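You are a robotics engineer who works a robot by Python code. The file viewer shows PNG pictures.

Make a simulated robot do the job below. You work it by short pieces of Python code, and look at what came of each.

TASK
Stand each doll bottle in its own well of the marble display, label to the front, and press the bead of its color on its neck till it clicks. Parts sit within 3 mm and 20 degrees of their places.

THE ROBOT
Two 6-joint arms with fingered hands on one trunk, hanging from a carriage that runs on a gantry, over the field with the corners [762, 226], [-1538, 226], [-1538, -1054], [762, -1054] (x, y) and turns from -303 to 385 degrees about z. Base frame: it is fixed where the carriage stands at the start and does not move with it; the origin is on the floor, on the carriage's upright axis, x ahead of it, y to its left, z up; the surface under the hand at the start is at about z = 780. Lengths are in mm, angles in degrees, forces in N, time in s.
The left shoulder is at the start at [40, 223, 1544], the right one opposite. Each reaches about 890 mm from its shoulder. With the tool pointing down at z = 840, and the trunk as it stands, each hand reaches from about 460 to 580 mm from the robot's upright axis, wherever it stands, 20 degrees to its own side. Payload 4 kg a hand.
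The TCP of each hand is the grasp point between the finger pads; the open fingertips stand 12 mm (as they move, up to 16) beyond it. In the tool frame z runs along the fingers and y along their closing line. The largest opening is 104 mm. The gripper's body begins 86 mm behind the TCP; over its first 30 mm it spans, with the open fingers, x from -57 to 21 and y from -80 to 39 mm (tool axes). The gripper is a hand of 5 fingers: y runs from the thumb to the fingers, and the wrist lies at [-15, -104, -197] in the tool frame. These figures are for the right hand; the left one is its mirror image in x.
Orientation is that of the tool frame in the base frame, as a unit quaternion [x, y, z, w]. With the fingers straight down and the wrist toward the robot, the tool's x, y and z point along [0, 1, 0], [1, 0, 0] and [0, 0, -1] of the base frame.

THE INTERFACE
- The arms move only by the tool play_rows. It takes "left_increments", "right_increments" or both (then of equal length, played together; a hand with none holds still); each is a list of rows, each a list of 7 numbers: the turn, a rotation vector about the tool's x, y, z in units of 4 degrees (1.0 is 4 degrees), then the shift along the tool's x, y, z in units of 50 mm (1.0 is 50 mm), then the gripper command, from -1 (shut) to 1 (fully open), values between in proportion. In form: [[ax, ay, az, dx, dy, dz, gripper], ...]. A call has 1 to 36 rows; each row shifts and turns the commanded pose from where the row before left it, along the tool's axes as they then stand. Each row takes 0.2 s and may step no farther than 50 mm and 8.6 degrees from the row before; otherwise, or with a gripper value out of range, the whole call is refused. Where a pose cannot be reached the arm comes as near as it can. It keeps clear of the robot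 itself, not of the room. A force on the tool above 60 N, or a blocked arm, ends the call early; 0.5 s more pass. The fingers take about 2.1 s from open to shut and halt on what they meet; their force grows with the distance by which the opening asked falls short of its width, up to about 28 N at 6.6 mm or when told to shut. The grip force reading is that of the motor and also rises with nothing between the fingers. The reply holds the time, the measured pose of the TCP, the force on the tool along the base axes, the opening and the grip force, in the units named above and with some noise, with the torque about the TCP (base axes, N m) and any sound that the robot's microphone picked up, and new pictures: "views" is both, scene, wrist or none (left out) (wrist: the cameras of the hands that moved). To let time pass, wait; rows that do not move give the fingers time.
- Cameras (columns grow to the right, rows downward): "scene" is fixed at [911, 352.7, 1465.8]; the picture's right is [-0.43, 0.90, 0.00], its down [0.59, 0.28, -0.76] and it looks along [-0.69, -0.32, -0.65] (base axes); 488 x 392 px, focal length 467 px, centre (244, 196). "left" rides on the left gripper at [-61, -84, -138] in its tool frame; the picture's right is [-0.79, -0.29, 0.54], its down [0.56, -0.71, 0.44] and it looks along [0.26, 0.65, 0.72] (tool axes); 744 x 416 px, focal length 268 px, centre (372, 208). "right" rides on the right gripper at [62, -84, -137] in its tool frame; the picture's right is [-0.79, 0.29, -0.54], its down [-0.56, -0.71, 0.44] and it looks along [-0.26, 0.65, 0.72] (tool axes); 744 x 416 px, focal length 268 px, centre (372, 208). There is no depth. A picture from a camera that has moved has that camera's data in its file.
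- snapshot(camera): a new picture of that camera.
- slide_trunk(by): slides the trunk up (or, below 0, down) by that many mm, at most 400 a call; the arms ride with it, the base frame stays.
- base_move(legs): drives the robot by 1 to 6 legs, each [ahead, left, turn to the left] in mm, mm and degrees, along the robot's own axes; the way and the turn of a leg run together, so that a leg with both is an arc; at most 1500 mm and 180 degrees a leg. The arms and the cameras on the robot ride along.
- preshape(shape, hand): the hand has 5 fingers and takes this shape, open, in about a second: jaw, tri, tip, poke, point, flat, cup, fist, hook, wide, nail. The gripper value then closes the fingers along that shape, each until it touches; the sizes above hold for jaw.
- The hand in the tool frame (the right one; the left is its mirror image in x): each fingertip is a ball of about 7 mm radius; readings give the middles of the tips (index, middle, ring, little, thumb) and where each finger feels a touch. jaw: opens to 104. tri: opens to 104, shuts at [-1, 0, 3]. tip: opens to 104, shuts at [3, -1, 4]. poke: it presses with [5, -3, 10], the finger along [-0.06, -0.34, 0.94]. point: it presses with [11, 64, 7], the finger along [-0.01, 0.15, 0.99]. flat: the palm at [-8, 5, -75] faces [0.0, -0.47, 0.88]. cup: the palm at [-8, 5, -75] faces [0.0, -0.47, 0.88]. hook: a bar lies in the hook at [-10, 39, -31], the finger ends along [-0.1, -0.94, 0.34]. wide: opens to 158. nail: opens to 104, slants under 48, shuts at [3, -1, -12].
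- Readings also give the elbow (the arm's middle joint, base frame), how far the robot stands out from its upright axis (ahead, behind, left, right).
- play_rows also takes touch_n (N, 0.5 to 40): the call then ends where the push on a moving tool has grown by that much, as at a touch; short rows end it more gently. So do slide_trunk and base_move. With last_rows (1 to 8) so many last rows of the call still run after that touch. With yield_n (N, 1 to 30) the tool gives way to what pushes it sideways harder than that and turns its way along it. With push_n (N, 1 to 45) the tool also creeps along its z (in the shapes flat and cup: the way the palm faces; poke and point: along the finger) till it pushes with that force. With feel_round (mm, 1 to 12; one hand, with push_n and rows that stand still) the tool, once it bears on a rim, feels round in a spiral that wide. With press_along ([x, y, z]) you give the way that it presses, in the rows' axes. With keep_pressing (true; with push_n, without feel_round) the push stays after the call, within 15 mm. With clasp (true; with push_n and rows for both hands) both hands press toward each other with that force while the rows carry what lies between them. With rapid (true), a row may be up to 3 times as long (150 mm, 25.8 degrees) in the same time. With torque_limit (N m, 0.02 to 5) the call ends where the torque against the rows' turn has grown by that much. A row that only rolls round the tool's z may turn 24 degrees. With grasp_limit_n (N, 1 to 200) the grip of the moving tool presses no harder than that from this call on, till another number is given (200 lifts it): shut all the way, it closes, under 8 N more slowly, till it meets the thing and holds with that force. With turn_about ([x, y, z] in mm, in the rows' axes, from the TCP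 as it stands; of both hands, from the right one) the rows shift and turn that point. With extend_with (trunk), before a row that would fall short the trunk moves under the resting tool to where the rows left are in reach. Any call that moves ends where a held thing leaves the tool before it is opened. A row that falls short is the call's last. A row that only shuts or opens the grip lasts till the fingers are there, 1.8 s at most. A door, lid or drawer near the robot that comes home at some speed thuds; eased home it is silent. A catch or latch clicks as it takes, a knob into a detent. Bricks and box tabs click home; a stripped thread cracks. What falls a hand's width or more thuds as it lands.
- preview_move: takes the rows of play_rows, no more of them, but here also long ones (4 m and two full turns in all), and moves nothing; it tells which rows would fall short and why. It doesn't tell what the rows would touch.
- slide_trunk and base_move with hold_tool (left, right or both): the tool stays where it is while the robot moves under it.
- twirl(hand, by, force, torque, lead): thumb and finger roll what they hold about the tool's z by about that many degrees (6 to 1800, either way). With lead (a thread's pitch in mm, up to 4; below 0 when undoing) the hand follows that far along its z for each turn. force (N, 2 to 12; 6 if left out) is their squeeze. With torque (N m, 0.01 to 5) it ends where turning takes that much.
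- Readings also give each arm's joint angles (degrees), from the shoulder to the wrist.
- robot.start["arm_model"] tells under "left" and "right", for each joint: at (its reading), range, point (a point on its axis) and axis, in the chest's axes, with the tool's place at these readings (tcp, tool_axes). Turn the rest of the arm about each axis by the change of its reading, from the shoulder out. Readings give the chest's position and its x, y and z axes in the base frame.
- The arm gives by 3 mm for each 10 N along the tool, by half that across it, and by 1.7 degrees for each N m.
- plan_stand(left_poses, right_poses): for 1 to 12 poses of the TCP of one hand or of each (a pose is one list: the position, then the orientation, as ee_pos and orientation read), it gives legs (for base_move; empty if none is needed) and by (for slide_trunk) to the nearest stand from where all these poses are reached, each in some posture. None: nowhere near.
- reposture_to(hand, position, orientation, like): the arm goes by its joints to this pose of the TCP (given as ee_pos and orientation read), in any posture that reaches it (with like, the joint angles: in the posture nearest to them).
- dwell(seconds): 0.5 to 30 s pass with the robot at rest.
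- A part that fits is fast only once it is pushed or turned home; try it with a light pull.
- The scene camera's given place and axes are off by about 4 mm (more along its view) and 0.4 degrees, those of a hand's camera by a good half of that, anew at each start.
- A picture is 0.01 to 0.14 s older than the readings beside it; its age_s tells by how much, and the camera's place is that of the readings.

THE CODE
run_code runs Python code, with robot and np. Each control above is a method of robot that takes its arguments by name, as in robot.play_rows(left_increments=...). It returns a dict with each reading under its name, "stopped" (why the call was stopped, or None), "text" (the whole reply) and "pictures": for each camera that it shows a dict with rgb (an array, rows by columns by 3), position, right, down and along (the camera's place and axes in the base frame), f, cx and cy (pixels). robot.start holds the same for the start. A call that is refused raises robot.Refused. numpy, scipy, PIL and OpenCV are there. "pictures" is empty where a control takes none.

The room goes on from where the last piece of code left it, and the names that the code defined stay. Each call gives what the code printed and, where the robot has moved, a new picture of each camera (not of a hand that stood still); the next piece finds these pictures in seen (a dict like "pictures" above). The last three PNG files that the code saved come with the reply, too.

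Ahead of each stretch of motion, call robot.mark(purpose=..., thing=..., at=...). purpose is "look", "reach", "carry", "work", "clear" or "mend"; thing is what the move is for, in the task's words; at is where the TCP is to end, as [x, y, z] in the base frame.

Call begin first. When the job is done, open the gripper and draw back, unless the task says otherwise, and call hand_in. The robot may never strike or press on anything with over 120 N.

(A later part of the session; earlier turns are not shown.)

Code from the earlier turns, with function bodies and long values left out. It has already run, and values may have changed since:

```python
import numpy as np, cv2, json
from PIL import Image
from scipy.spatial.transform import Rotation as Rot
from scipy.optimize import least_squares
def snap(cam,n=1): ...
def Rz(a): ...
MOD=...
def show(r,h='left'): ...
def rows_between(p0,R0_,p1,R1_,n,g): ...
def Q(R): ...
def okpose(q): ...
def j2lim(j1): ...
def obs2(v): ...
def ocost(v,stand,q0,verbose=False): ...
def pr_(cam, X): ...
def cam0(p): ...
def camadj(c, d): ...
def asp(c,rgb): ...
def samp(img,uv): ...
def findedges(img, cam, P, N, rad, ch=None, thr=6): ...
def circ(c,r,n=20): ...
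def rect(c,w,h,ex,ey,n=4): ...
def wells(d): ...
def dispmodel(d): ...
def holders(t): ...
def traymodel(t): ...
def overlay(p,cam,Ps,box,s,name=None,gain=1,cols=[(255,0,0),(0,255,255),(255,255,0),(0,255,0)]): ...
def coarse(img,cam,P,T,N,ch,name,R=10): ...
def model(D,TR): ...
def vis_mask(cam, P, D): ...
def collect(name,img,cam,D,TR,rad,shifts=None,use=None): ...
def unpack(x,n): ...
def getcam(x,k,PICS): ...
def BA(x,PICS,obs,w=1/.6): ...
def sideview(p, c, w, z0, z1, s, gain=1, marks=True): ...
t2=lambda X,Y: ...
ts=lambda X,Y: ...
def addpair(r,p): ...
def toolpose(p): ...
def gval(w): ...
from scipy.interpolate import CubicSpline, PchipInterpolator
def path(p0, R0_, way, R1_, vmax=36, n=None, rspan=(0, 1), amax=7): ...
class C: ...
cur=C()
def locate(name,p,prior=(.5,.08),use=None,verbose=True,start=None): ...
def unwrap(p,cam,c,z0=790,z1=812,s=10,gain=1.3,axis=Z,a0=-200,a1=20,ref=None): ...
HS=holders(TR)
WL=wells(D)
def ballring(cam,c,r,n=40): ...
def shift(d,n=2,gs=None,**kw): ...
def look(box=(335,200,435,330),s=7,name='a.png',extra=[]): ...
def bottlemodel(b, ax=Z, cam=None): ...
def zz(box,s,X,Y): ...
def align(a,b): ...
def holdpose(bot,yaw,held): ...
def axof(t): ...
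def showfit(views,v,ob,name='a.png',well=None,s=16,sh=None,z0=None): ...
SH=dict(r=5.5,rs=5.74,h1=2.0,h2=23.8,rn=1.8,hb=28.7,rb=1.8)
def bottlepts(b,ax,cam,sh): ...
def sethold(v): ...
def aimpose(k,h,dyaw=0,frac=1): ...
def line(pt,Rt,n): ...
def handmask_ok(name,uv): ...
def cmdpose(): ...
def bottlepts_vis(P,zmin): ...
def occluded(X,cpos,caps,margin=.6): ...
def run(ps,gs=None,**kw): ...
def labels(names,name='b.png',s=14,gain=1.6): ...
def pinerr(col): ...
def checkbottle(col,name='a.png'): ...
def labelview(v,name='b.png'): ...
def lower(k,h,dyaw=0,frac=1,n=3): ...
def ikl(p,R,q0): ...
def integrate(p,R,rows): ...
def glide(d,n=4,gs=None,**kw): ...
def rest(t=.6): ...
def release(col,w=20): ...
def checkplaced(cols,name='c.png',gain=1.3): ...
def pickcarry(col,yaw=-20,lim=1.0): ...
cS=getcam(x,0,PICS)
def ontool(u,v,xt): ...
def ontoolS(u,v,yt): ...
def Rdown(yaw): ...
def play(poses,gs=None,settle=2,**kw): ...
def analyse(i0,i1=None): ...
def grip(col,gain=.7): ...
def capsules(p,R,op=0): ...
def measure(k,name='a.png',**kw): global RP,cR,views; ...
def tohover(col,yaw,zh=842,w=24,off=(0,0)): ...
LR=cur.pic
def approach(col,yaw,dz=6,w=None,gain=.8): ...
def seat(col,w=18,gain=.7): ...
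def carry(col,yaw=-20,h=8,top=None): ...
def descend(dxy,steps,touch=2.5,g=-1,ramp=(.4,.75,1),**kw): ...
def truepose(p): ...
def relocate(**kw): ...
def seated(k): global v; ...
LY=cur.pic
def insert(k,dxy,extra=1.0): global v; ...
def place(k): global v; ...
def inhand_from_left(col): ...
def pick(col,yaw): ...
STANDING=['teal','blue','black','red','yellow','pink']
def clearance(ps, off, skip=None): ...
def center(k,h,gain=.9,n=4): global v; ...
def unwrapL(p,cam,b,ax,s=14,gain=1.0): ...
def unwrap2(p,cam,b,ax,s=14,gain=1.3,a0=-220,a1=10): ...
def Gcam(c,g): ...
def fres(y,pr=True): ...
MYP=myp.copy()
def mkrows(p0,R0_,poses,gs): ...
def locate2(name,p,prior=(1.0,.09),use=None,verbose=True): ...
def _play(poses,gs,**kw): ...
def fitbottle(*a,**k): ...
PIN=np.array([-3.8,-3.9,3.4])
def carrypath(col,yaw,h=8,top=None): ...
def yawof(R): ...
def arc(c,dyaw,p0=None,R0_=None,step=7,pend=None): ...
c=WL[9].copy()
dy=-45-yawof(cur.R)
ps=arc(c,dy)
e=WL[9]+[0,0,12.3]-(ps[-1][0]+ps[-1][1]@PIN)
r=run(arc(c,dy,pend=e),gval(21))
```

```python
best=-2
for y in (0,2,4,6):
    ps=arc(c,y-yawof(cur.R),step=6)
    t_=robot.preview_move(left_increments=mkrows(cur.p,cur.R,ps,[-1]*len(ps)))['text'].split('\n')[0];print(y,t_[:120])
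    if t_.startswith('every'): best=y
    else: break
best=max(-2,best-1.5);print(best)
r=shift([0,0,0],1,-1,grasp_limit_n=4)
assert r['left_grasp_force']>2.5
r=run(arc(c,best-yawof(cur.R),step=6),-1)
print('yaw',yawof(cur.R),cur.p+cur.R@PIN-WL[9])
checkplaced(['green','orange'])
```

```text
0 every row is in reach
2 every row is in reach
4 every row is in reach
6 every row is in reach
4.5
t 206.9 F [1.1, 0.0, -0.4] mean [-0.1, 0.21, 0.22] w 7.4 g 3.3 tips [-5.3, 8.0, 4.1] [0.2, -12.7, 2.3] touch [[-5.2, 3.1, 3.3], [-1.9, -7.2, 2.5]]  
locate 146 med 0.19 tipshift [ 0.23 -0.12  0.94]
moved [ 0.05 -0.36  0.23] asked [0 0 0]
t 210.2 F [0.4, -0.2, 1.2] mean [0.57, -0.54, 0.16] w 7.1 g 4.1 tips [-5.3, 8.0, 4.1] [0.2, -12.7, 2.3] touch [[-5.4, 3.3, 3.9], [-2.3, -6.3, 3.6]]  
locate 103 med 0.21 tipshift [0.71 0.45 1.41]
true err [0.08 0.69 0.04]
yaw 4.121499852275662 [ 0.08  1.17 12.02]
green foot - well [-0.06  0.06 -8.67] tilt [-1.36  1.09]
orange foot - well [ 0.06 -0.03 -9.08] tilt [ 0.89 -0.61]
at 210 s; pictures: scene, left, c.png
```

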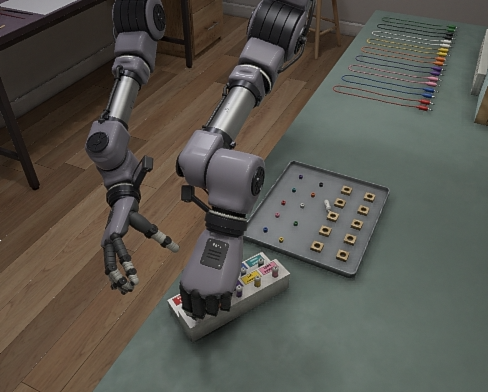

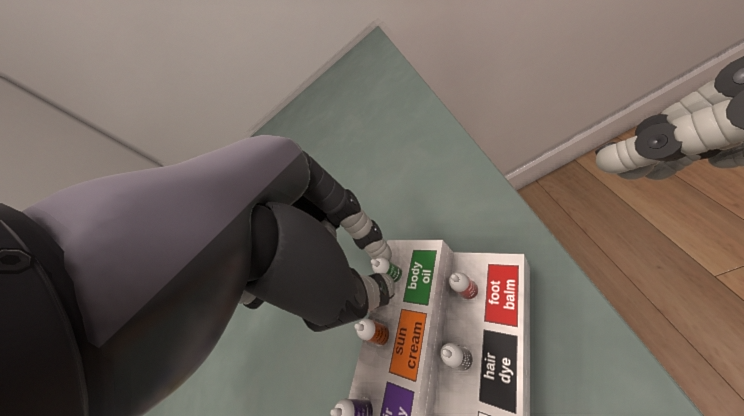

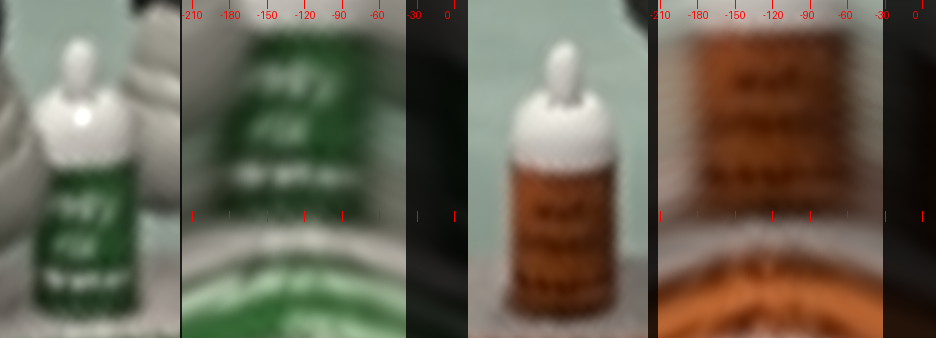

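```python
best=None
for y in (8,10,12,14):
    ps=arc(c,y-yawof(cur.R),step=6)
    t_=robot.preview_move(left_increments=mkrows(cur.p,cur.R,ps,[-1]*len(ps)))['text'].split('\n')[0];print(y,t_[:120])
    if t_.startswith('every'): best=y
    else: break
if best and best>=10:
    r=run(arc(c,best-1.5-yawof(cur.R),step=5),-1)
    print('yaw',yawof(cur.R),cur.p+cur.R@PIN-WL[9])
release('green',21);STANDING.append('green')
checkplaced(['green','orange'])
```

```text
8 every row is in reach
10 every row is in reach
12 left hand would fall short: row 2 (row 2: the arm would meet the robot's body; short by 1.0 mm and 4.0 degrees; the last
t 211.3 F [-0.5, 0.0, 0.0] mean [0.38, -0.13, 0.0] w 6.6 g 4.1 tips [-5.3, 8.0, 4.1] [-0.4, -13.7, 3.5] touch [[-5.0, 3.1, 3.8], [-2.1, -7.3, 2.6]]  
locate 98 med 0.21 tipshift [ 1.22 -0.19 -0.  ]
true err [ 0.57 -0.65  0.13]
yaw 5.893968435968024 [ 0.36  0.66 12.16]
t 212.9 F [-0.7, -0.1, 0.1] mean [-0.1, 0.1, -0.04] w 20.2 g 0.0 tips [-7.3, 16.9, 5.0] [0.0, -17.6, 3.3] touch []  
locate 102 med 0.22 tipshift [ 1.21 -0.23 -0.07]
moved [-0.01  0.05 -0.08] asked [0 0 0]
green foot - well [-0.    0.01 -8.97] tilt [-1.38  0.27]
orange foot - well [ 0.06 -0.03 -9.12] tilt [ 0.82 -0.49]
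at 213 s; pictures: scene, left, c.png
```

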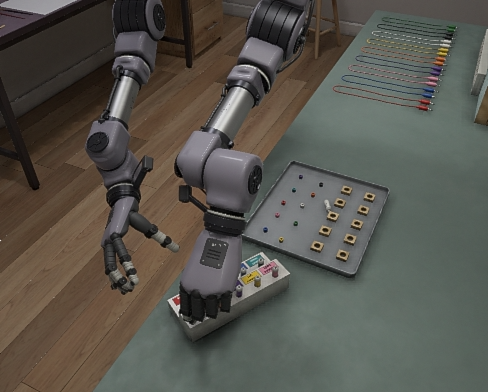

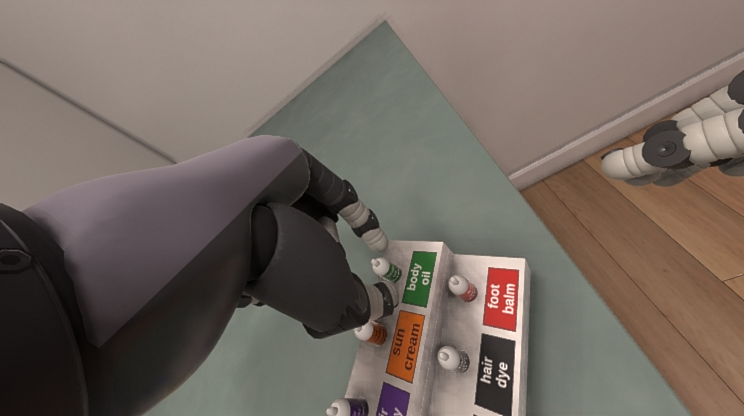

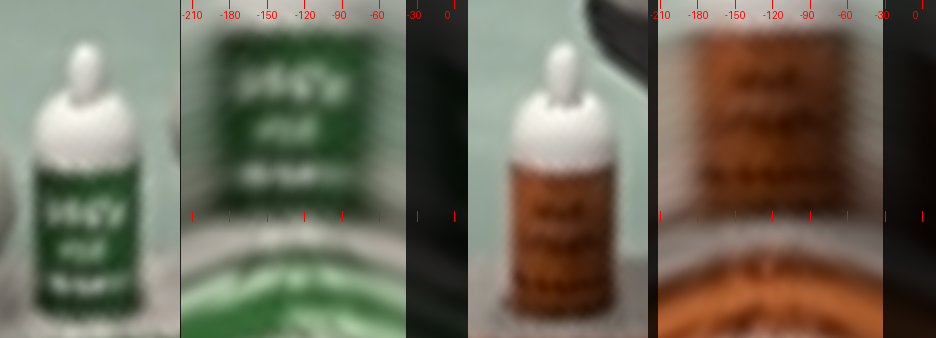

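```python
def Rlean(phi,lean):
    u=np.array([np.cos(np.radians(phi)),np.sin(np.radians(phi)),0])
    return Rot.from_rotvec(-u*np.radians(lean)).as_matrix()@Rdown(phi+15)
print(MOD['left'][5]);print(np.round(HS,1))
q0=np.array([-30,35,0,100,60,-50,-70.])
Pp=np.array([154.5,191.8,792.5])
for al in (0,20,30,35):
    Rg=Rlean(-62,al);print('pick',al,ikl(Pp-Rg@PIN,Rg,q0))
for k in (1,2,3,7):
  for phi in (-62,-80,-100,-120):
    for be in (-45,-55):
        Rg=Rlean(phi,be);print(k,phi,be,ikl(np.r_[HS[k][:2],808]-Rg@PIN,Rg,q0))
for k in (1,2,3,7):
    for y in (-20,0,20,40):
        Rg=Rdown(y);print(k,'yaw',y,ikl(np.r_[HS[k][:2],806]-Rg@PIN,Rg,q0))
def lyingpts(b,ang,z=791.3):
    a=np.array([np.cos(np.radians(ang)),np.sin(np.radians(ang)),0]);return np.r_[b[:2],z],a
```

```text
[[ -66.  170.]
 [ -23.  147.]
 [   2.  144.]
 [-164.  164.]
 [-115.  115.]
 [-172.  172.]]
[[ 80.  212.4 792.7]
 [128.1 211.2 792.7]
 [176.1 210.  792.7]
 [224.1 208.7 792.7]
 [272.2 207.5 792.7]
 [ 81.3 264.5 792.7]
 [129.4 263.2 792.7]
 [177.4 262.  792.7]
 [225.4 260.8 792.7]
 [273.5 259.6 792.7]]
pick 0 [-25.92  22.71   0.   101.86  60.7  -54.37 -69.98]
pick 20 [-14.32  22.8    0.    91.4   63.84 -73.78 -60.02]
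pick 30 [ -7.68  21.91   0.    83.    65.09 -82.62 -57.18]
pick 35 [ -4.14  21.28   0.    77.88  65.39 -86.68 -56.26]
1 -62 -45 [ -41.39   30.67    0.     95.34  144.58  -22.96 -176.34]
1 -62 -55 [ -39.38   27.94    0.     85.14  161.43  -34.78 -201.25]
1 -80 -45 [ -37.58   34.74    0.     92.49  128.81  -37.96 -165.67]
1 -80 -55 [ -35.52   32.78    0.     82.98  143.07  -46.52 -187.19]
1 -100 -45 [ -29.98   36.59    0.     86.58  117.57  -58.03 -163.17]
1 -100 -55 [ -27.68   35.12    0.     77.24  127.72  -64.56 -180.19]
1 -120 -45 [ -19.75   35.1     0.     79.52  105.72  -79.43 -164.89]
1 -120 -55 [ -16.7    34.15    0.     69.32  112.94  -84.88 -179.14]
2 -62 -45 [ -36.11   26.45    0.     98.35  121.09  -19.92 -155.32]
2 -62 -55 [ -34.24   26.14    0.     87.05  152.19  -29.68 -192.65]
2 -80 -45 [ -31.59   31.51    0.     92.93  117.45  -37.84 -155.18]
2 -80 -55 [ -30.09   30.65    0.     83.94  135.06  -44.01 -179.3 ]
2 -100 -45 [ -23.29   33.51    0.     85.16  111.09  -59.65 -157.12]
2 -100 -55 [ -21.56   32.75    0.     76.37  122.23  -64.43 -174.6 ]
2 -120 -45 [ -12.3    31.87    0.     75.95  101.16  -82.06 -161.49]
2 -120 -55 [  -9.57   31.46    0.     65.92  108.73  -86.34 -175.8 ]
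3 -62 -45 [ -30.04   21.23    0.     98.28   99.45  -21.02 -137.38]
3 -62 -55 [ -28.7    23.46    0.     88.16  139.34  -25.83 -181.29]
3 -80 -45 [ -25.03   27.84    0.     91.6   107.22  -39.32 -146.63]
3 -80 -55 [ -24.11   27.92    0.     83.47  126.42  -42.88 -171.58]
3 -100 -45 [ -16.11   30.13    0.     82.16  105.07  -61.91 -152.52]
3 -100 -55 [ -14.84   29.98    0.     73.91  116.69  -65.14 -169.99]
3 -120 -45 [  -4.3    28.49    0.     70.55   96.54  -84.67 -159.53]
3 -120 -55 [  -1.64   28.52    0.     60.37  104.23  -88.09 -173.91]
7 -62 -45 [ -33.56   34.16    0.     91.02  137.72  -23.69 -164.84]
7 -62 -55 [ -31.76   31.84    0.     80.89  157.82  -34.05 -192.76]
7 -80 -45 [ -28.37   37.26    0.     84.97  127.27  -42.31 -160.53]
7 -80 -55 [ -26.54   35.39    0.     75.84  140.7   -49.64 -181.21]
7 -100 -45 [ -18.79   37.66    0.     75.7   116.83  -65.   -161.6 ]
7 -100 -55 [ -16.26   36.24    0.     65.87  125.72  -71.14 -177.68]
7 -120 -45 [  -6.17   34.98    0.     64.37  103.42  -87.57 -166.92]
7 -120 -55 [  -1.47   33.89    0.     51.33  108.53  -93.56 -181.56]
1 yaw -20 [-37.38  22.     0.   108.57  45.11 -34.26 -39.98]
1 yaw 0 [-39.16  12.89   0.   107.57  18.95 -27.43 -11.63]
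1 yaw 20 [-39.07   4.8    0.   103.1  -13.84 -24.61  25.02]
1 yaw 40 [-37.73  -0.46   0.    98.94 -40.64 -30.54  59.63]
2 yaw -20 [-29.61  18.74   0.   105.66  42.19 -39.86 -39.22]
2 yaw 0 [-31.75  10.45   0.   105.16  17.87 -32.71 -12.59]
2 yaw 20 [-31.9    2.68   0.   101.29 -11.76 -29.63  20.49]
2 yaw 40 [-30.56  -2.62   0.    96.8  -37.69 -34.37  53.57]
3 yaw -20 [-21.75  15.57   0.   101.57  39.68 -44.41 -39.25]
3 yaw 0 [-24.19   8.04   0.   101.49  16.59 -36.83 -13.53]
3 yaw 20 [-24.56   0.8    0.    97.87 -11.44 -33.37  17.98]
3 yaw 40 [-23.27  -4.25   0.    93.09 -36.68 -37.4   50.29]
7 yaw -20 [-28.21  27.64   0.   101.55  52.24 -36.81 -40.84]
7 yaw 0 [-30.61  19.65   0.   102.07  25.23 -30.17 -10.64]
7 yaw 20 [-30.69  11.83   0.    99.13  -5.58 -28.91  23.75]
7 yaw 40 [-29.16   6.04   0.    95.77 -29.85 -35.19  54.52]
at 213 s; pictures: none, as the robot has not moved
```

```python
print(SH)
def outline(b,ax,cam):
    d=cam[0]-b;e=np.cross(ax,d);e/=np.linalg.norm(e);f=np.cross(e,ax);P=[]
    for h,r_ in [(h,5.5) for h in np.linspace(0,24,13)]+[(26,4.8),(27.5,3.7),(29,1.8),(31,1.75),(33,1.5)]:
        for sg in (-1,1): P.append(b+ax*h+sg*r_*e)
    P.append(b+ax*34.3)
    for h in (-.5,23.8):
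        for a in np.radians(np.linspace(-90,90,9)): P.append(b+ax*h+5.5*(np.cos(a)*f+np.sin(a)*e))
    return np.array(P)
def showat(pic,cam,X,Ps,half=22,px=520,gain=1.4):
    uv=pr_(cam,np.array([X]))[0];dist=np.linalg.norm(cam[0]-X);hw=int(max(10,half*pic['f']/dist*1.15));s=max(1,px//(2*hw))
    box=(int(uv[0])-hw,int(uv[1])-hw,int(uv[0])+hw,int(uv[1])+hw)
    return np.array(overlay(pic,cam,Ps,box,s,None,gain).resize((px,px)))
bW,aW=lyingpts([136,182],28)
sc=snap('scene',8)
ims=[showat(p_,c_,bW+aW*17,[outline(bW,aW,c_)],half=30) for p_,c_ in [(LY,LY['cam']),(LR,LR['cam']),(sc,cS)]]
Image.fromarray(np.hstack(ims)).save('a.png');print(LY['cam'][0],LR['cam'][0])
```

```text
{'r': 5.55, 'rs': 5.75, 'h1': 2.0, 'h2': 23.8, 'rn': 1.79, 'hb': 29.0, 'rb': 1.77}
[ 89.04 144.91 976.46] [ 37.2  205.99 977.06]
at 213 s; pictures: a.png
```

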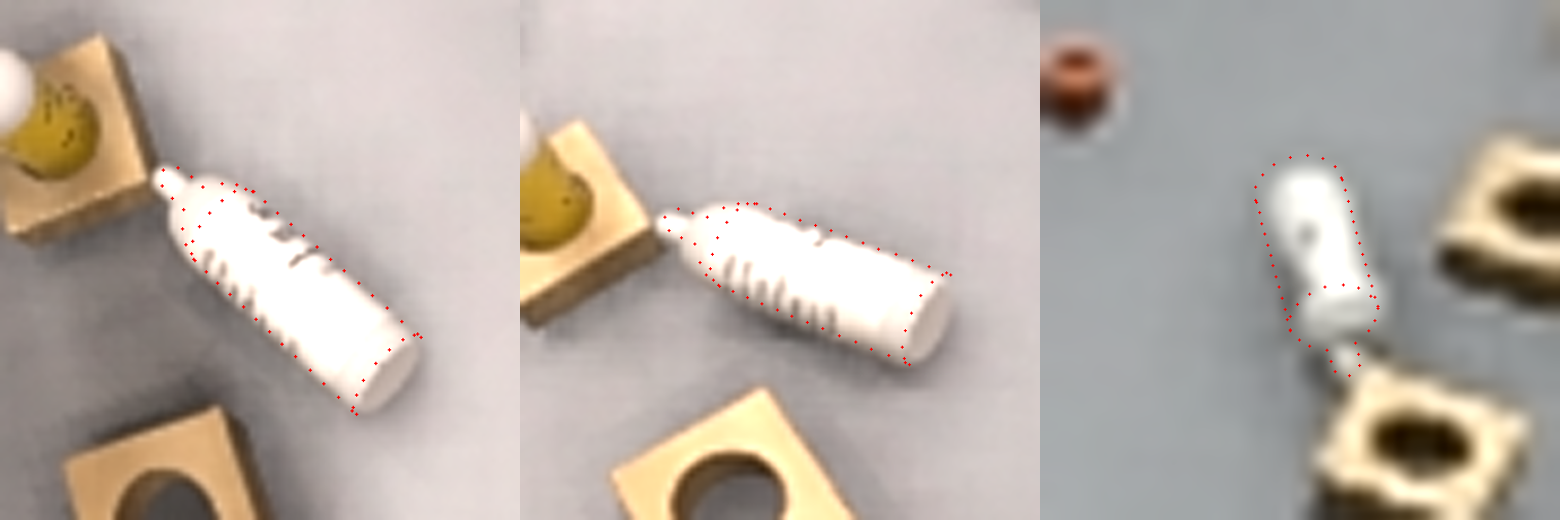

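```python
PW=bW+aW*20.3;PW[2]=792.3
Rg=Rlean(-62,32);pt=PW+[0,0,20]-Rg@PIN;p0=cur.p.copy()
way=[p0+[0,0,20],p0+[-5,1,36],p0+[-60,14,50],np.array([290,165,880.]),pt+[22,-5,20],pt]
ps=path(cur.p,cur.R,way,Rg,vmax=42,rspan=(.16,.95))
print(len(ps),[ (p_+R_@PIN).round(0).tolist() for p_,R_ in ps[::3]])
robot.mark(purpose='mend',thing='white doll bottle lying in the tray',at=(PW-Rg@PIN).tolist())
r=run(ps,gval(19))
print(r['left_joint angles'],cur.p+cur.R@PIN-PW)
def tipsring(): return np.vstack([ballring(cur.cam,cur.p+cur.R@np.array(cur.r['left_fingertips'][i]),7) for i in (0,4)])
Image.fromarray(showat(cur.pic,cur.cam,PW,[outline(bW,aW,cur.cam),tipsring()],half=35,px=900,gain=1.2)).save('a.png')
```

```text
17 [[531.0, 93.0, 840.0], [505.0, 98.0, 881.0], [407.0, 125.0, 885.0], [295.0, 160.0, 879.0], [202.0, 181.0, 848.0], [157.0, 191.0, 815.0]]
Traceback (most recent call last):
  File "code118", line 7, in <module>
    r=run(ps,gval(19))
  File "code43", line 9, in run
    if not t_.startswith('every'): raise RuntimeError(t_)
                                   ^^^^^^^^^^^^^^^^^^^^^^
RuntimeError: left hand would fall short: row 1, 2, 3, 4, 5, 6, 7, 8, 9, 10, 11, 12 (row 1: the arm would meet the robot's body; short by 5.0 mm and 0.0 degrees; another posture of the arm reaches the last pose; with extend_with the robot looks for a place from which the rows are in reach)
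at 213 s; pictures: scene
```

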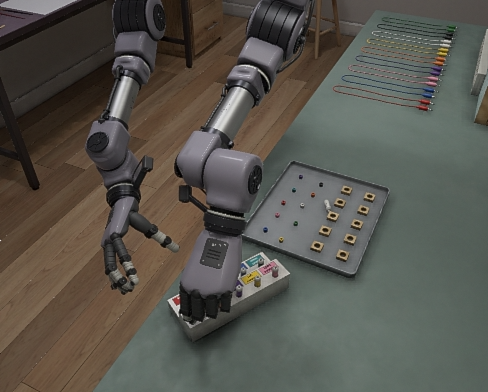

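```python
def kpath(keys,off=None,vmax=40,amax=7.5,n=None,p0=None,R0_=None,wang=4.):
    # keys: list of (point position, R); the point is `off` in the tool frame. smooth, eased.
    off=PIN if off is None else off;p0=cur.p if p0 is None else p0;R0_=cur.R if R0_ is None else R0_
    P=np.vstack([p0+R0_@off]+[k[0] for k in keys]);RV=np.vstack([np.zeros(3)]+[np.degrees(Rot.from_matrix(k[1]@R0_.T).as_rotvec()) for k in keys])
    X=np.hstack([P,RV]);d=np.r_[0,np.cumsum(np.linalg.norm(np.diff(X*[1,1,1,wang,wang,wang],axis=0),axis=1)+1e-6)]
    sp=PchipInterpolator(d/d[-1],X);tt=np.linspace(0,1,600);XX=sp(tt);dX=np.diff(XX,axis=0)
    cost=np.maximum(np.linalg.norm(dX[:,:3],axis=1)/vmax,np.linalg.norm(dX[:,3:],axis=1)/amax)+1e-9;al=np.r_[0,np.cumsum(cost)]
    if n is None: n=int(max(np.ceil(al[-1]*1.5),3))
    out=[]
    for i in range(1,n+1):
        s=i/n;s=s*s*(3-2*s);x=sp(np.interp(s*al[-1],al,tt));R_=Rot.from_rotvec(np.radians(x[3:])).as_matrix()@R0_
        out.append((x[:3]-R_@off,R_))
    return out
def prev(ps,g=-1): return robot.preview_move(left_increments=mkrows(cur.p,cur.R,ps,[g]*len(ps)))['text'].split('\n')[0]
c0=cur.p+cur.R@PIN
keys=[(c0+[0,0,5],Rdown(-5)),(c0+[0,0,24],Rdown(-16)),(c0+[-20,6,44],Rdown(-24)),(np.array([400,128,885.]),Rlean(-52,6)),(np.array([270,165,872.]),Rlean(-60,22)),(PW+[22,-5,38],Rlean(-62,31)),(PW+[0,0,20],Rg)]
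ps=kpath(keys,vmax=44);print(len(ps),prev(ps))
robot.mark(purpose='mend',thing='white doll bottle lying in the tray',at=(PW-Rg@PIN).tolist())
r=run(ps,[cur.g]*6+[gval(19)]*(len(ps)-6))
print(r['left_joint angles'],cur.p+cur.R@PIN-PW)
def tipsring(): return np.vstack([ballring(cur.cam,cur.p+cur.R@np.array(cur.r['left_fingertips'][i]),7) for i in (0,4)])
Image.fromarray(showat(cur.pic,cur.cam,PW,[outline(bW,aW,cur.cam),tipsring()],half=35,px=900,gain=1.2)).save('a.png')
```

```text
20 every row is in reach
t 217.4 F [-0.1, 0.9, 0.4] mean [-0.04, -0.37, 0.15] w 18.4 g 0.0 tips [-7.1, 15.8, 4.9] [-0.2, -17.5, 3.7] touch []  
locate 303 med 0.12 tipshift [-1.87 -0.24  0.12]
true err [-1.36 -0.37 -2.57]
[-8.1, 23.5, 0.0, 85.7, 67.1, -84.9, -54.0] [-1.35 -0.36 17.39]
at 217 s; pictures: scene, left, a.png
```

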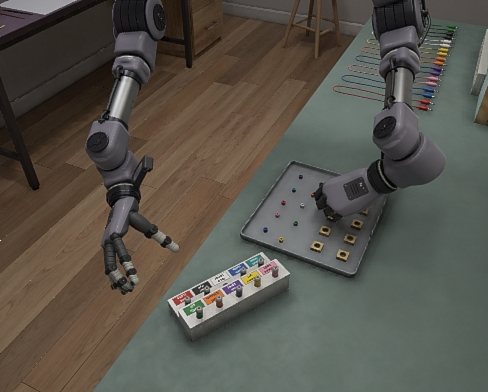

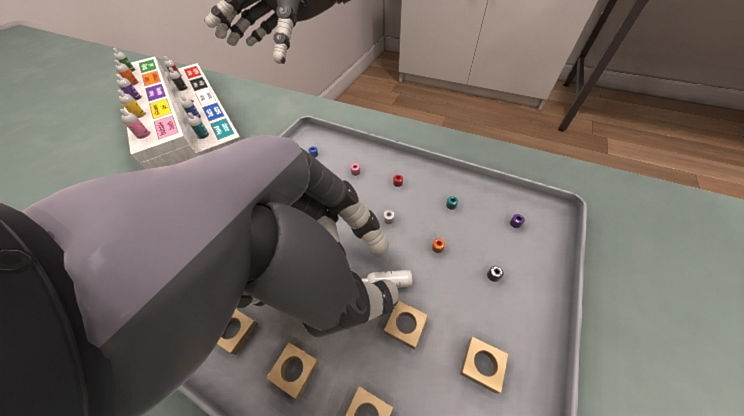

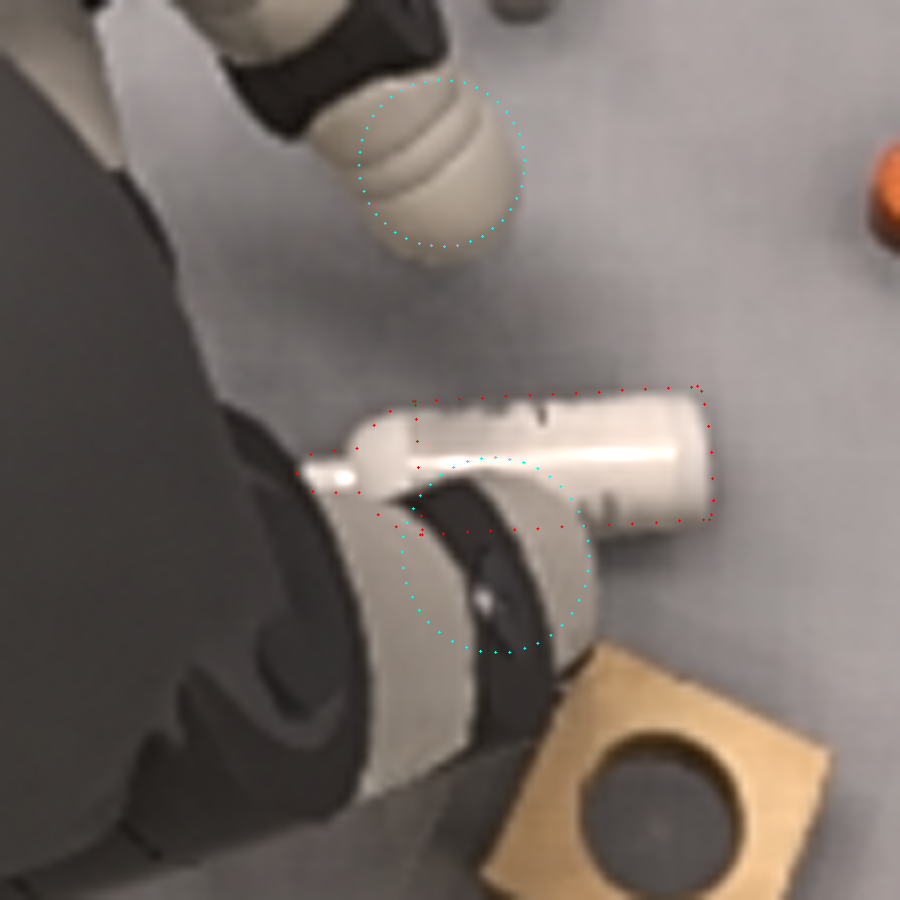

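```python
e=PW-(cur.p+cur.R@PIN)
r=descend(e[:2]*.9,[2,3.5,3.5,2.5,2,1.5,1,1,.8,.7,.5],touch=2.0,g=cur.g,ramp=(.3,.7,1))
print(r['left_joint angles'],'pin-PW',cur.p+cur.R@PIN-PW, r['left_touch'])
Image.fromarray(showat(cur.pic,cur.cam,PW,[outline(bW,aW,cur.cam),tipsring()],half=35,px=900,gain=1.2)).save('a.png')
```

```text
t 219.6 F [0.9, 0.9, 0.5] mean None w 18.4 g 0.0 tips [-7.1, 15.8, 4.9] [-0.2, -17.5, 3.7] touch [[6.5, -18.8, 11.0]] STOP:stopped in row 8 (left hand): the force on the tool changed by as much as was asked; the commanded pose now lies on the row's line, as far along as the tool got 
locate 301 med 0.14 tipshift [-1.03 -0.37 -0.59]
moved [  2.12  -0.75 -15.81]
[-6.2, 22.0, 0.0, 81.2, 65.7, -84.3, -56.8] pin-PW [ 0.76 -1.1   1.58] [None, None, None, None, [6.5, -18.8, 11.0]]
at 220 s; pictures: scene, left, a.png
```

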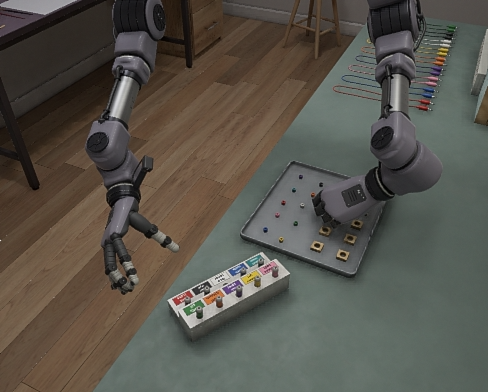

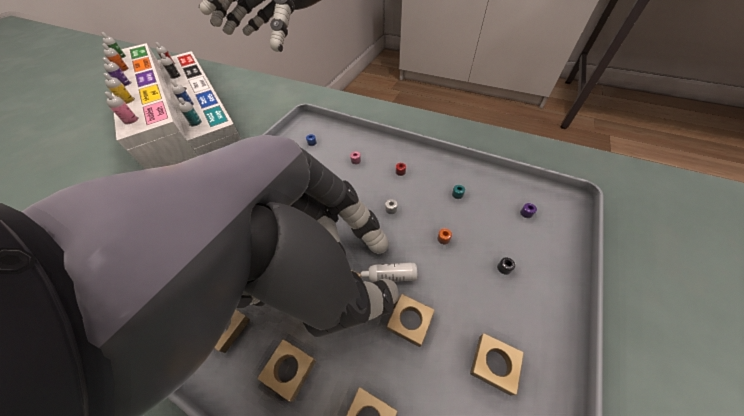

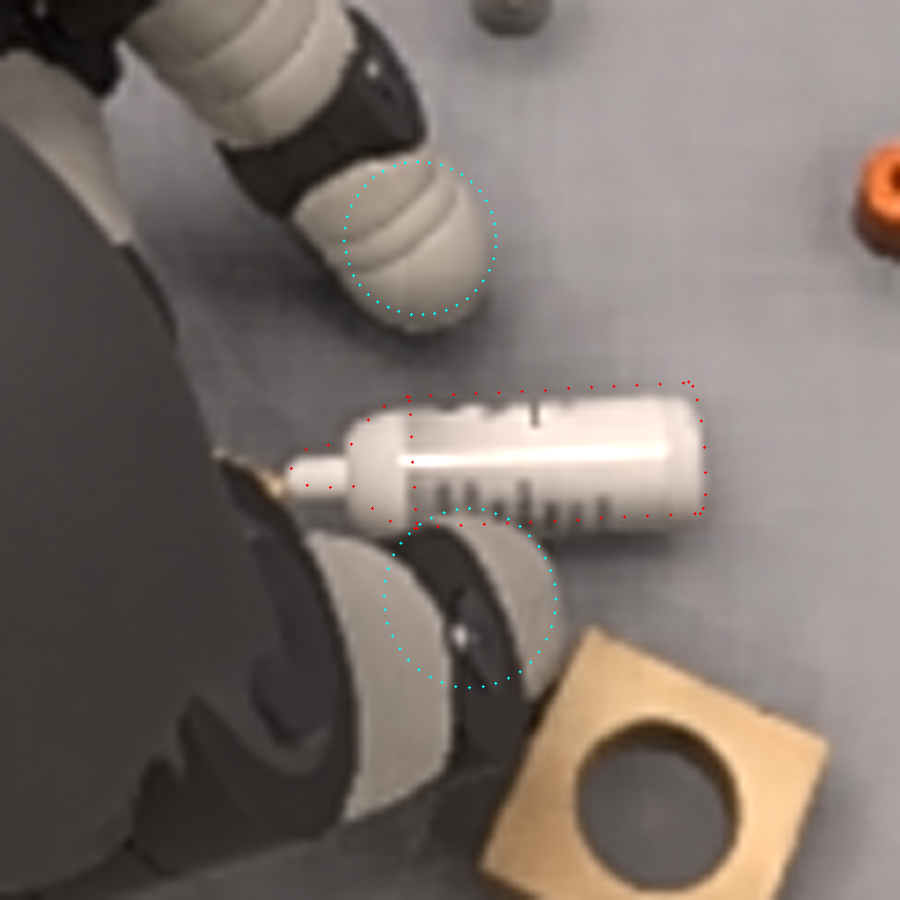

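```python
tcp=cur.p-cur.R@MYP
for nm,t in [('index',r['left_fingertips'][0]),('thumb',r['left_fingertips'][4]),('touch',r['left_touch'][4])]:
    X=tcp+cur.R@np.array(t);u=np.array([np.cos(np.radians(-62)),np.sin(np.radians(-62)),0]);print(nm,X,'u',(X-bW)@u,'h',(X-bW)@aW)
print(r['left_ee_pos'],tcp,r['left_torque'],r['left_contact_force'])
print(np.degrees(Rot.from_matrix(cur.R@Rg.T).as_rotvec()))
sc=snap('scene',8)
ims=[showat(sc,cS,PW,[outline(bW,aW,cS)],half=60,px=700,gain=1.3),showat(cur.pic,cur.cam,PW,[np.array([tcp+cur.R@np.array(r['left_touch'][4])]),np.vstack([ballring(cur.cam,tcp+cur.R@np.array(cur.r['left_fingertips'][i]),7) for i in (0,4)])],half=25,px=700,gain=1.5)]
Image.fromarray(np.hstack(ims)).save('a.png')
```

```text
index [164.04 175.61 793.88] u 18.805607167233998 h 21.76083760546816
thumb [146.14 204.55 793.93] u -15.150299808135498 h 19.53942548685902
touch [146.26 207.43 784.36] u -17.635458081477736 h 20.993505777973688
[162.4, 194.7, 795.7] [159.67 192.98 795.67] [0.02, -0.02, 0.01] [0.9, 0.9, 0.5]
[ 0.08 -0.25 -0.06]
at 220 s; pictures: a.png
```

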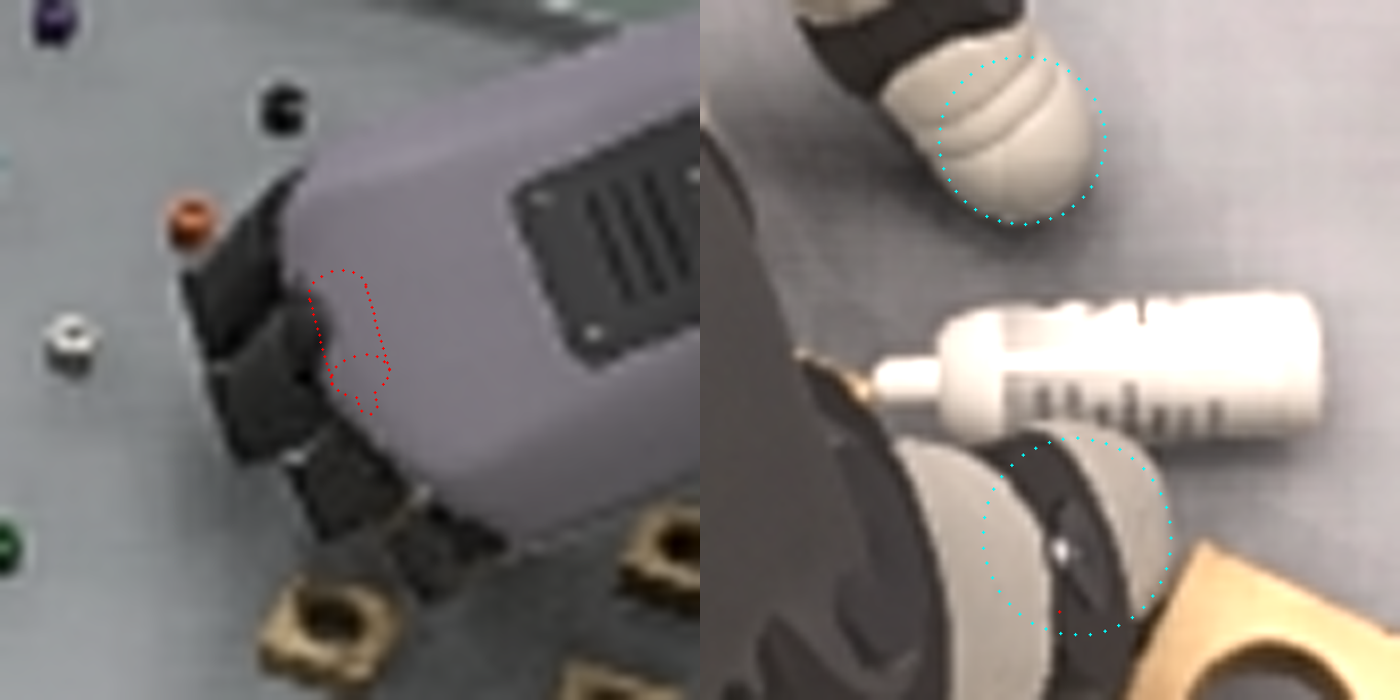

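```python
dn=(cur.R.T@np.array([0,0,-1.])).tolist();p0=cur.p.copy()
r=play([(cur.p,cur.R)]*5,[cur.g]*3+[-1]*2,push_n=2.5,press_along=dn,grasp_limit_n=4);relocate()
print('moved',cur.p-p0,'pin-PW',cur.p+cur.R@PIN-PW)
def tipsring():
    tcp=cur.p-cur.R@MYP
    return np.vstack([ballring(cur.cam,tcp+cur.R@np.array(cur.r['left_fingertips'][i]),7) for i in (0,4)])
Image.fromarray(showat(cur.pic,cur.cam,PW,[outline(bW,aW,cur.cam),tipsring()],half=30,px=900,gain=1.2)).save('a.png')
```

```text
t 221.5 F [-0.5, -0.1, 1.4] mean [-0.17, 0.34, 2.83] w 0.9 g 2.4 tips [-5.8, 2.2, 3.1] [0.5, -6.7, 2.0] touch [[-3.1, 2.0, 8.4], [0.0, -5.2, 3.9]]  
locate 305 med 0.13 tipshift [-1.   -0.49 -0.51]
moved [0.32 0.19 0.55] pin-PW [ 1.09 -0.91  2.14]
at 221 s; pictures: scene, left, a.png
```

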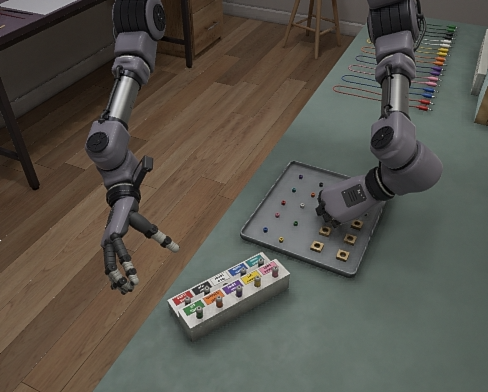

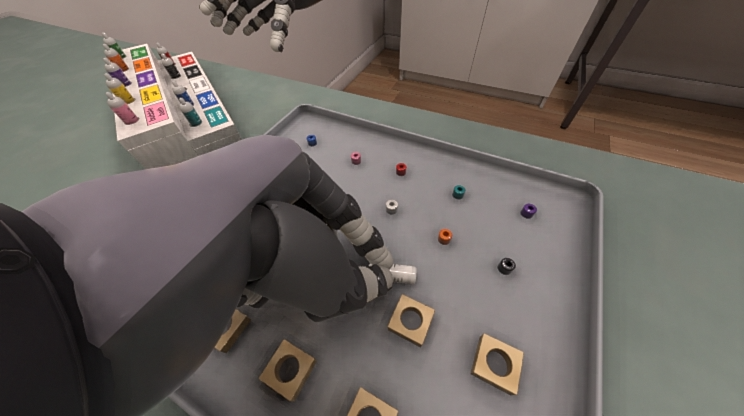

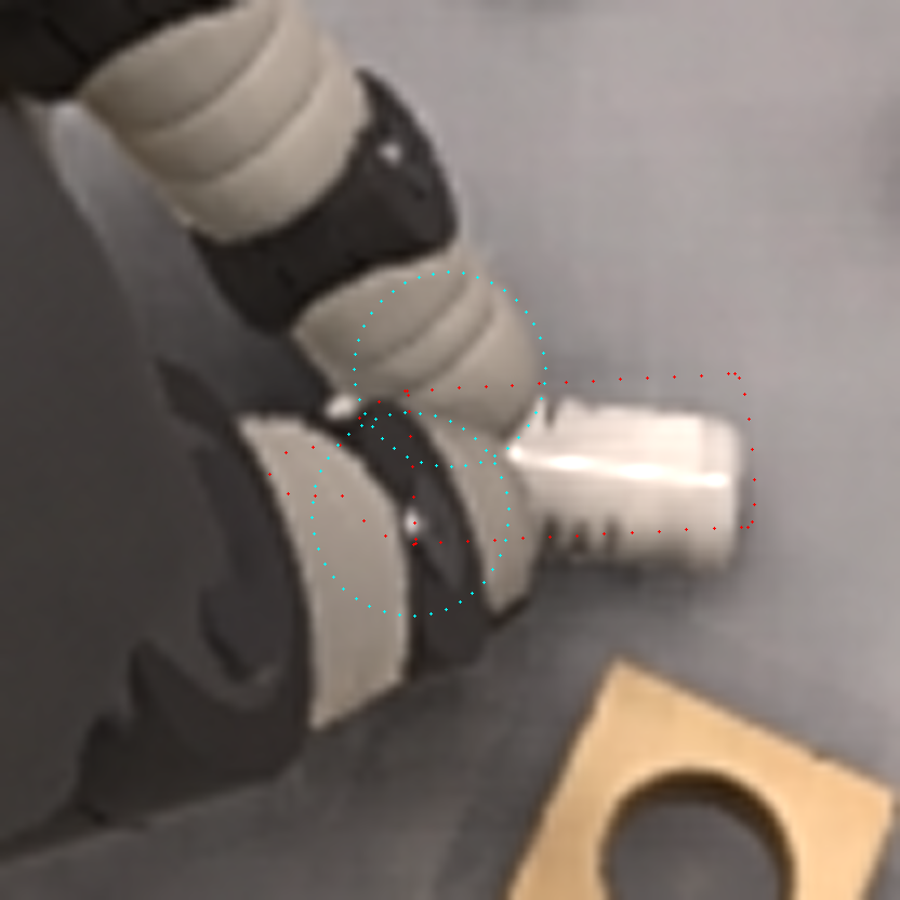

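```python
c0=cur.p+cur.R@PIN
ps=kpath([(c0+[0,0,8],cur.R),(c0+[0,0,27],Rlean(-66,22))],n=7)
r=run(ps,[-1,gval(4),gval(8),gval(14),gval(20),gval(26),gval(30)])
LA=cur.pic
r=robot.preshape(shape='nail',hand='left');cur.r=r;cur.g=1;cur.pic=snap('left',4);relocate()
print(r['text'][:700])
Image.fromarray(np.hstack([showat(p_,p_['cam'],PW,[outline(bW,aW,p_['cam'])],half=30,px=700,gain=1.2) for p_ in (LA,cur.pic)])).save('a.png')
```

```text
t 223.5 F [-0.1, -0.6, 0.4] mean [-0.25, 0.27, -0.56] w 30.4 g 0.0 tips [-6.6, 21.5, 3.9] [-0.2, -21.8, 2.3] touch []  
locate 229 med 0.14 tipshift [-1.59 -0.92  0.3 ]
true err [-0.07 -0.35 -0.59]
locate 227 med 0.14 tipshift [-1.52 -0.96  0.32]
clock: 224.4
left_ee_pos: [161.7, 193.2, 823.0]
left_orientation: [0.922, 0.338, -0.18, 0.049]
left_contact_force: [0.2, -0.6, 0.6]
left_torque: [-0.01, -0.01, -0.04]
left_grip_width: 99.0
left_grasp_force: 0.1
left_shape: nail
left_fingertips: [[-10.9, 58.0, 2.4], [9.6, -4.5, -46.7], [26.3, -7.7, -55.7], [42.3, -9.5, -62.3], [-1.0, -59.4, 1.6]]
left_joint angles: [-13.5, 24.6, 0.0, 95.3, 65.1, -80.0, -57.3]
left_elbow: [-120.3, 226.3, 1118.3]
right_ee_pos: [469.9, -39.0, 817.3]
right_orientation: [0.624, 0.611, 0.406, -0.268]
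right_contact_force: [-0.7, 0.4, 0.3]
right_torque: [-0.04, 0.01, 0.0]
right_grip_width: 103.9
right_grasp_force: 0.0
right_shape: jaw
right_fingertips: [[11.1, 58.3,
at 224 s; pictures: scene, left, a.png
```

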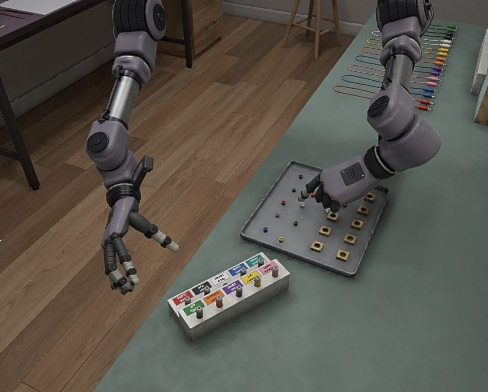

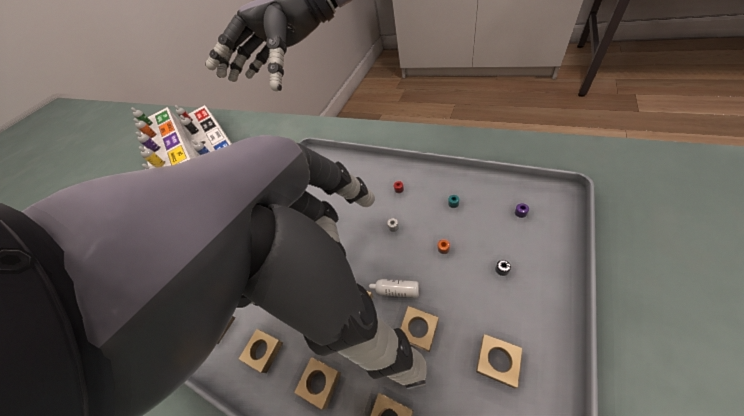

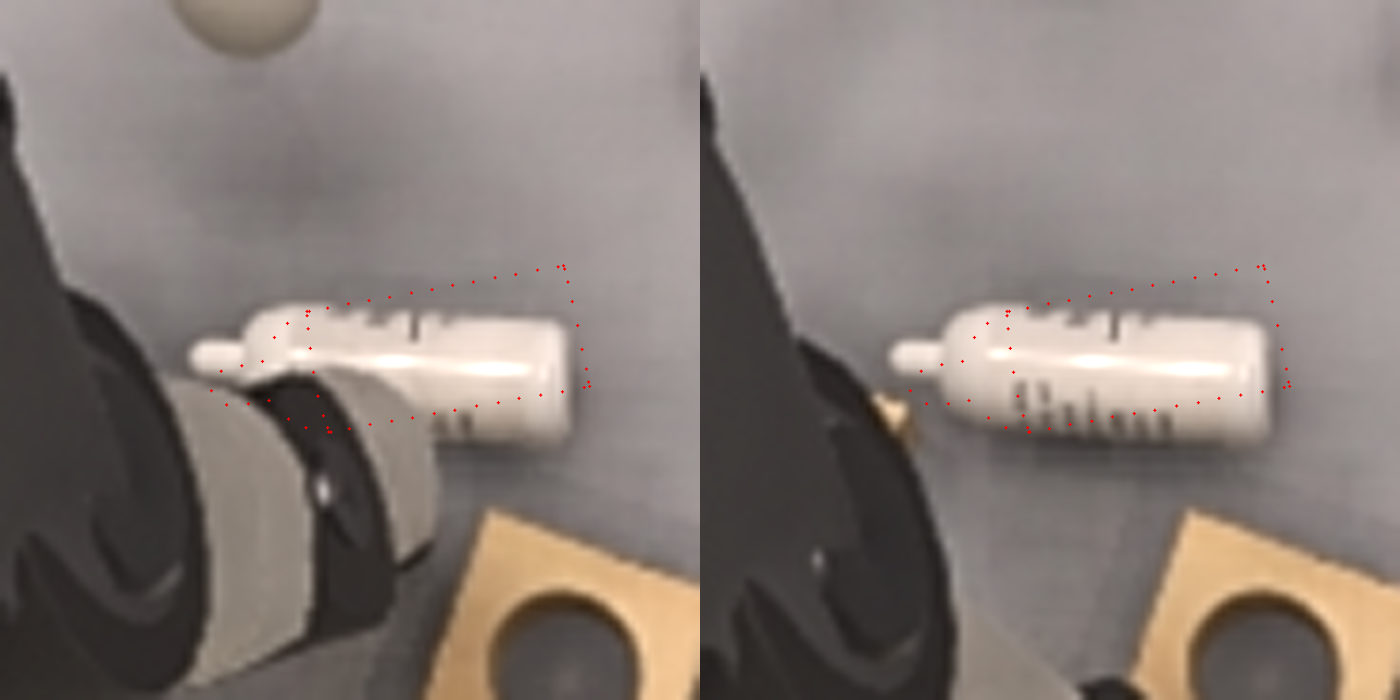

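```python
LB=cur.pic
def fitlying(pic,b0,ang0,z=791.0,hs=np.linspace(2,22,11),sides=(-1,1),iters=3):
    cam=pic['cam'];img=cv2.GaussianBlur(pic['rgb'].astype(np.float32).mean(2),(0,0),.5);x=np.array([b0[0],b0[1],ang0],float)
    from scipy.ndimage import map_coordinates
    def pts(x):
        b,a=lyingpts(x[:2],x[2],z);d=cam[0]-(b+a*15);e=np.cross(a,d);e/=np.linalg.norm(e);f=np.cross(e,a);P=[];N=[]
        for h in hs:
            for sg in sides: P.append(b+a*h+sg*5.5*e);N.append(sg*e)
        for h in (31,32):
            for sg in sides: P.append(b+a*h+sg*1.75*e);N.append(sg*e)
        for k in range(3): P.append(b+a*34.3);N.append(a)
        return np.array(P),np.array(N)
    for rad in (3,2,1.5)[:iters]:
        P,N=pts(x);uv=pr_(cam,P);n=pr_(cam,P+N*.1)-uv;n/=np.linalg.norm(n,axis=1)[:,None];t=np.linspace(-rad,rad,41);obs=[]
        for q,m in zip(uv,n):
            S=q+t[:,None]*m;pf=map_coordinates(img,[S[:,1],S[:,0]],order=3);g=-np.gradient(pf);obs.append(S[np.argmax(g)])
        obs=np.array(obs);x=least_squares(lambda x:((pr_(cam,pts(x)[0])-obs)*n).sum(1),x,loss='soft_l1',f_scale=.3).x
    return x
x=fitlying(LB,[136.3,187],13);print(x);bW,aW=lyingpts(x[:2],x[2],791.0)
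r=shift([0,0,0],1,gval(21));print(r['left_fingertips'])
Image.fromarray(np.hstack([showat(LB,LB['cam'],bW+aW*17,[outline(bW,aW,LB['cam'])],half=30,px=700,gain=1.2),showat(cur.pic,cur.cam,cur.p+cur.R@[-3,-3,-8],[tipsring()],half=30,px=700,gain=1.5)])).save('a.png')
```

```text
[136.17 187.67  13.31]
t 226.8 F [0.0, 0.1, 0.5] mean [-0.06, -0.03, 0.11] w 21.7 g 0.0 tips [-7.2, 17.5, -13.0] [-0.6, -19.2, -13.1] touch []  
locate 227 med 0.13 tipshift [-1.54 -1.02  0.26]
moved [-0.02 -0.06 -0.06] asked [0 0 0]
[[-7.2, 17.5, -13.0], [9.6, -4.5, -46.7], [26.3, -7.7, -55.7], [42.3, -9.5, -62.3], [-0.6, -19.2, -13.1]]
at 227 s; pictures: scene, left, a.png
```

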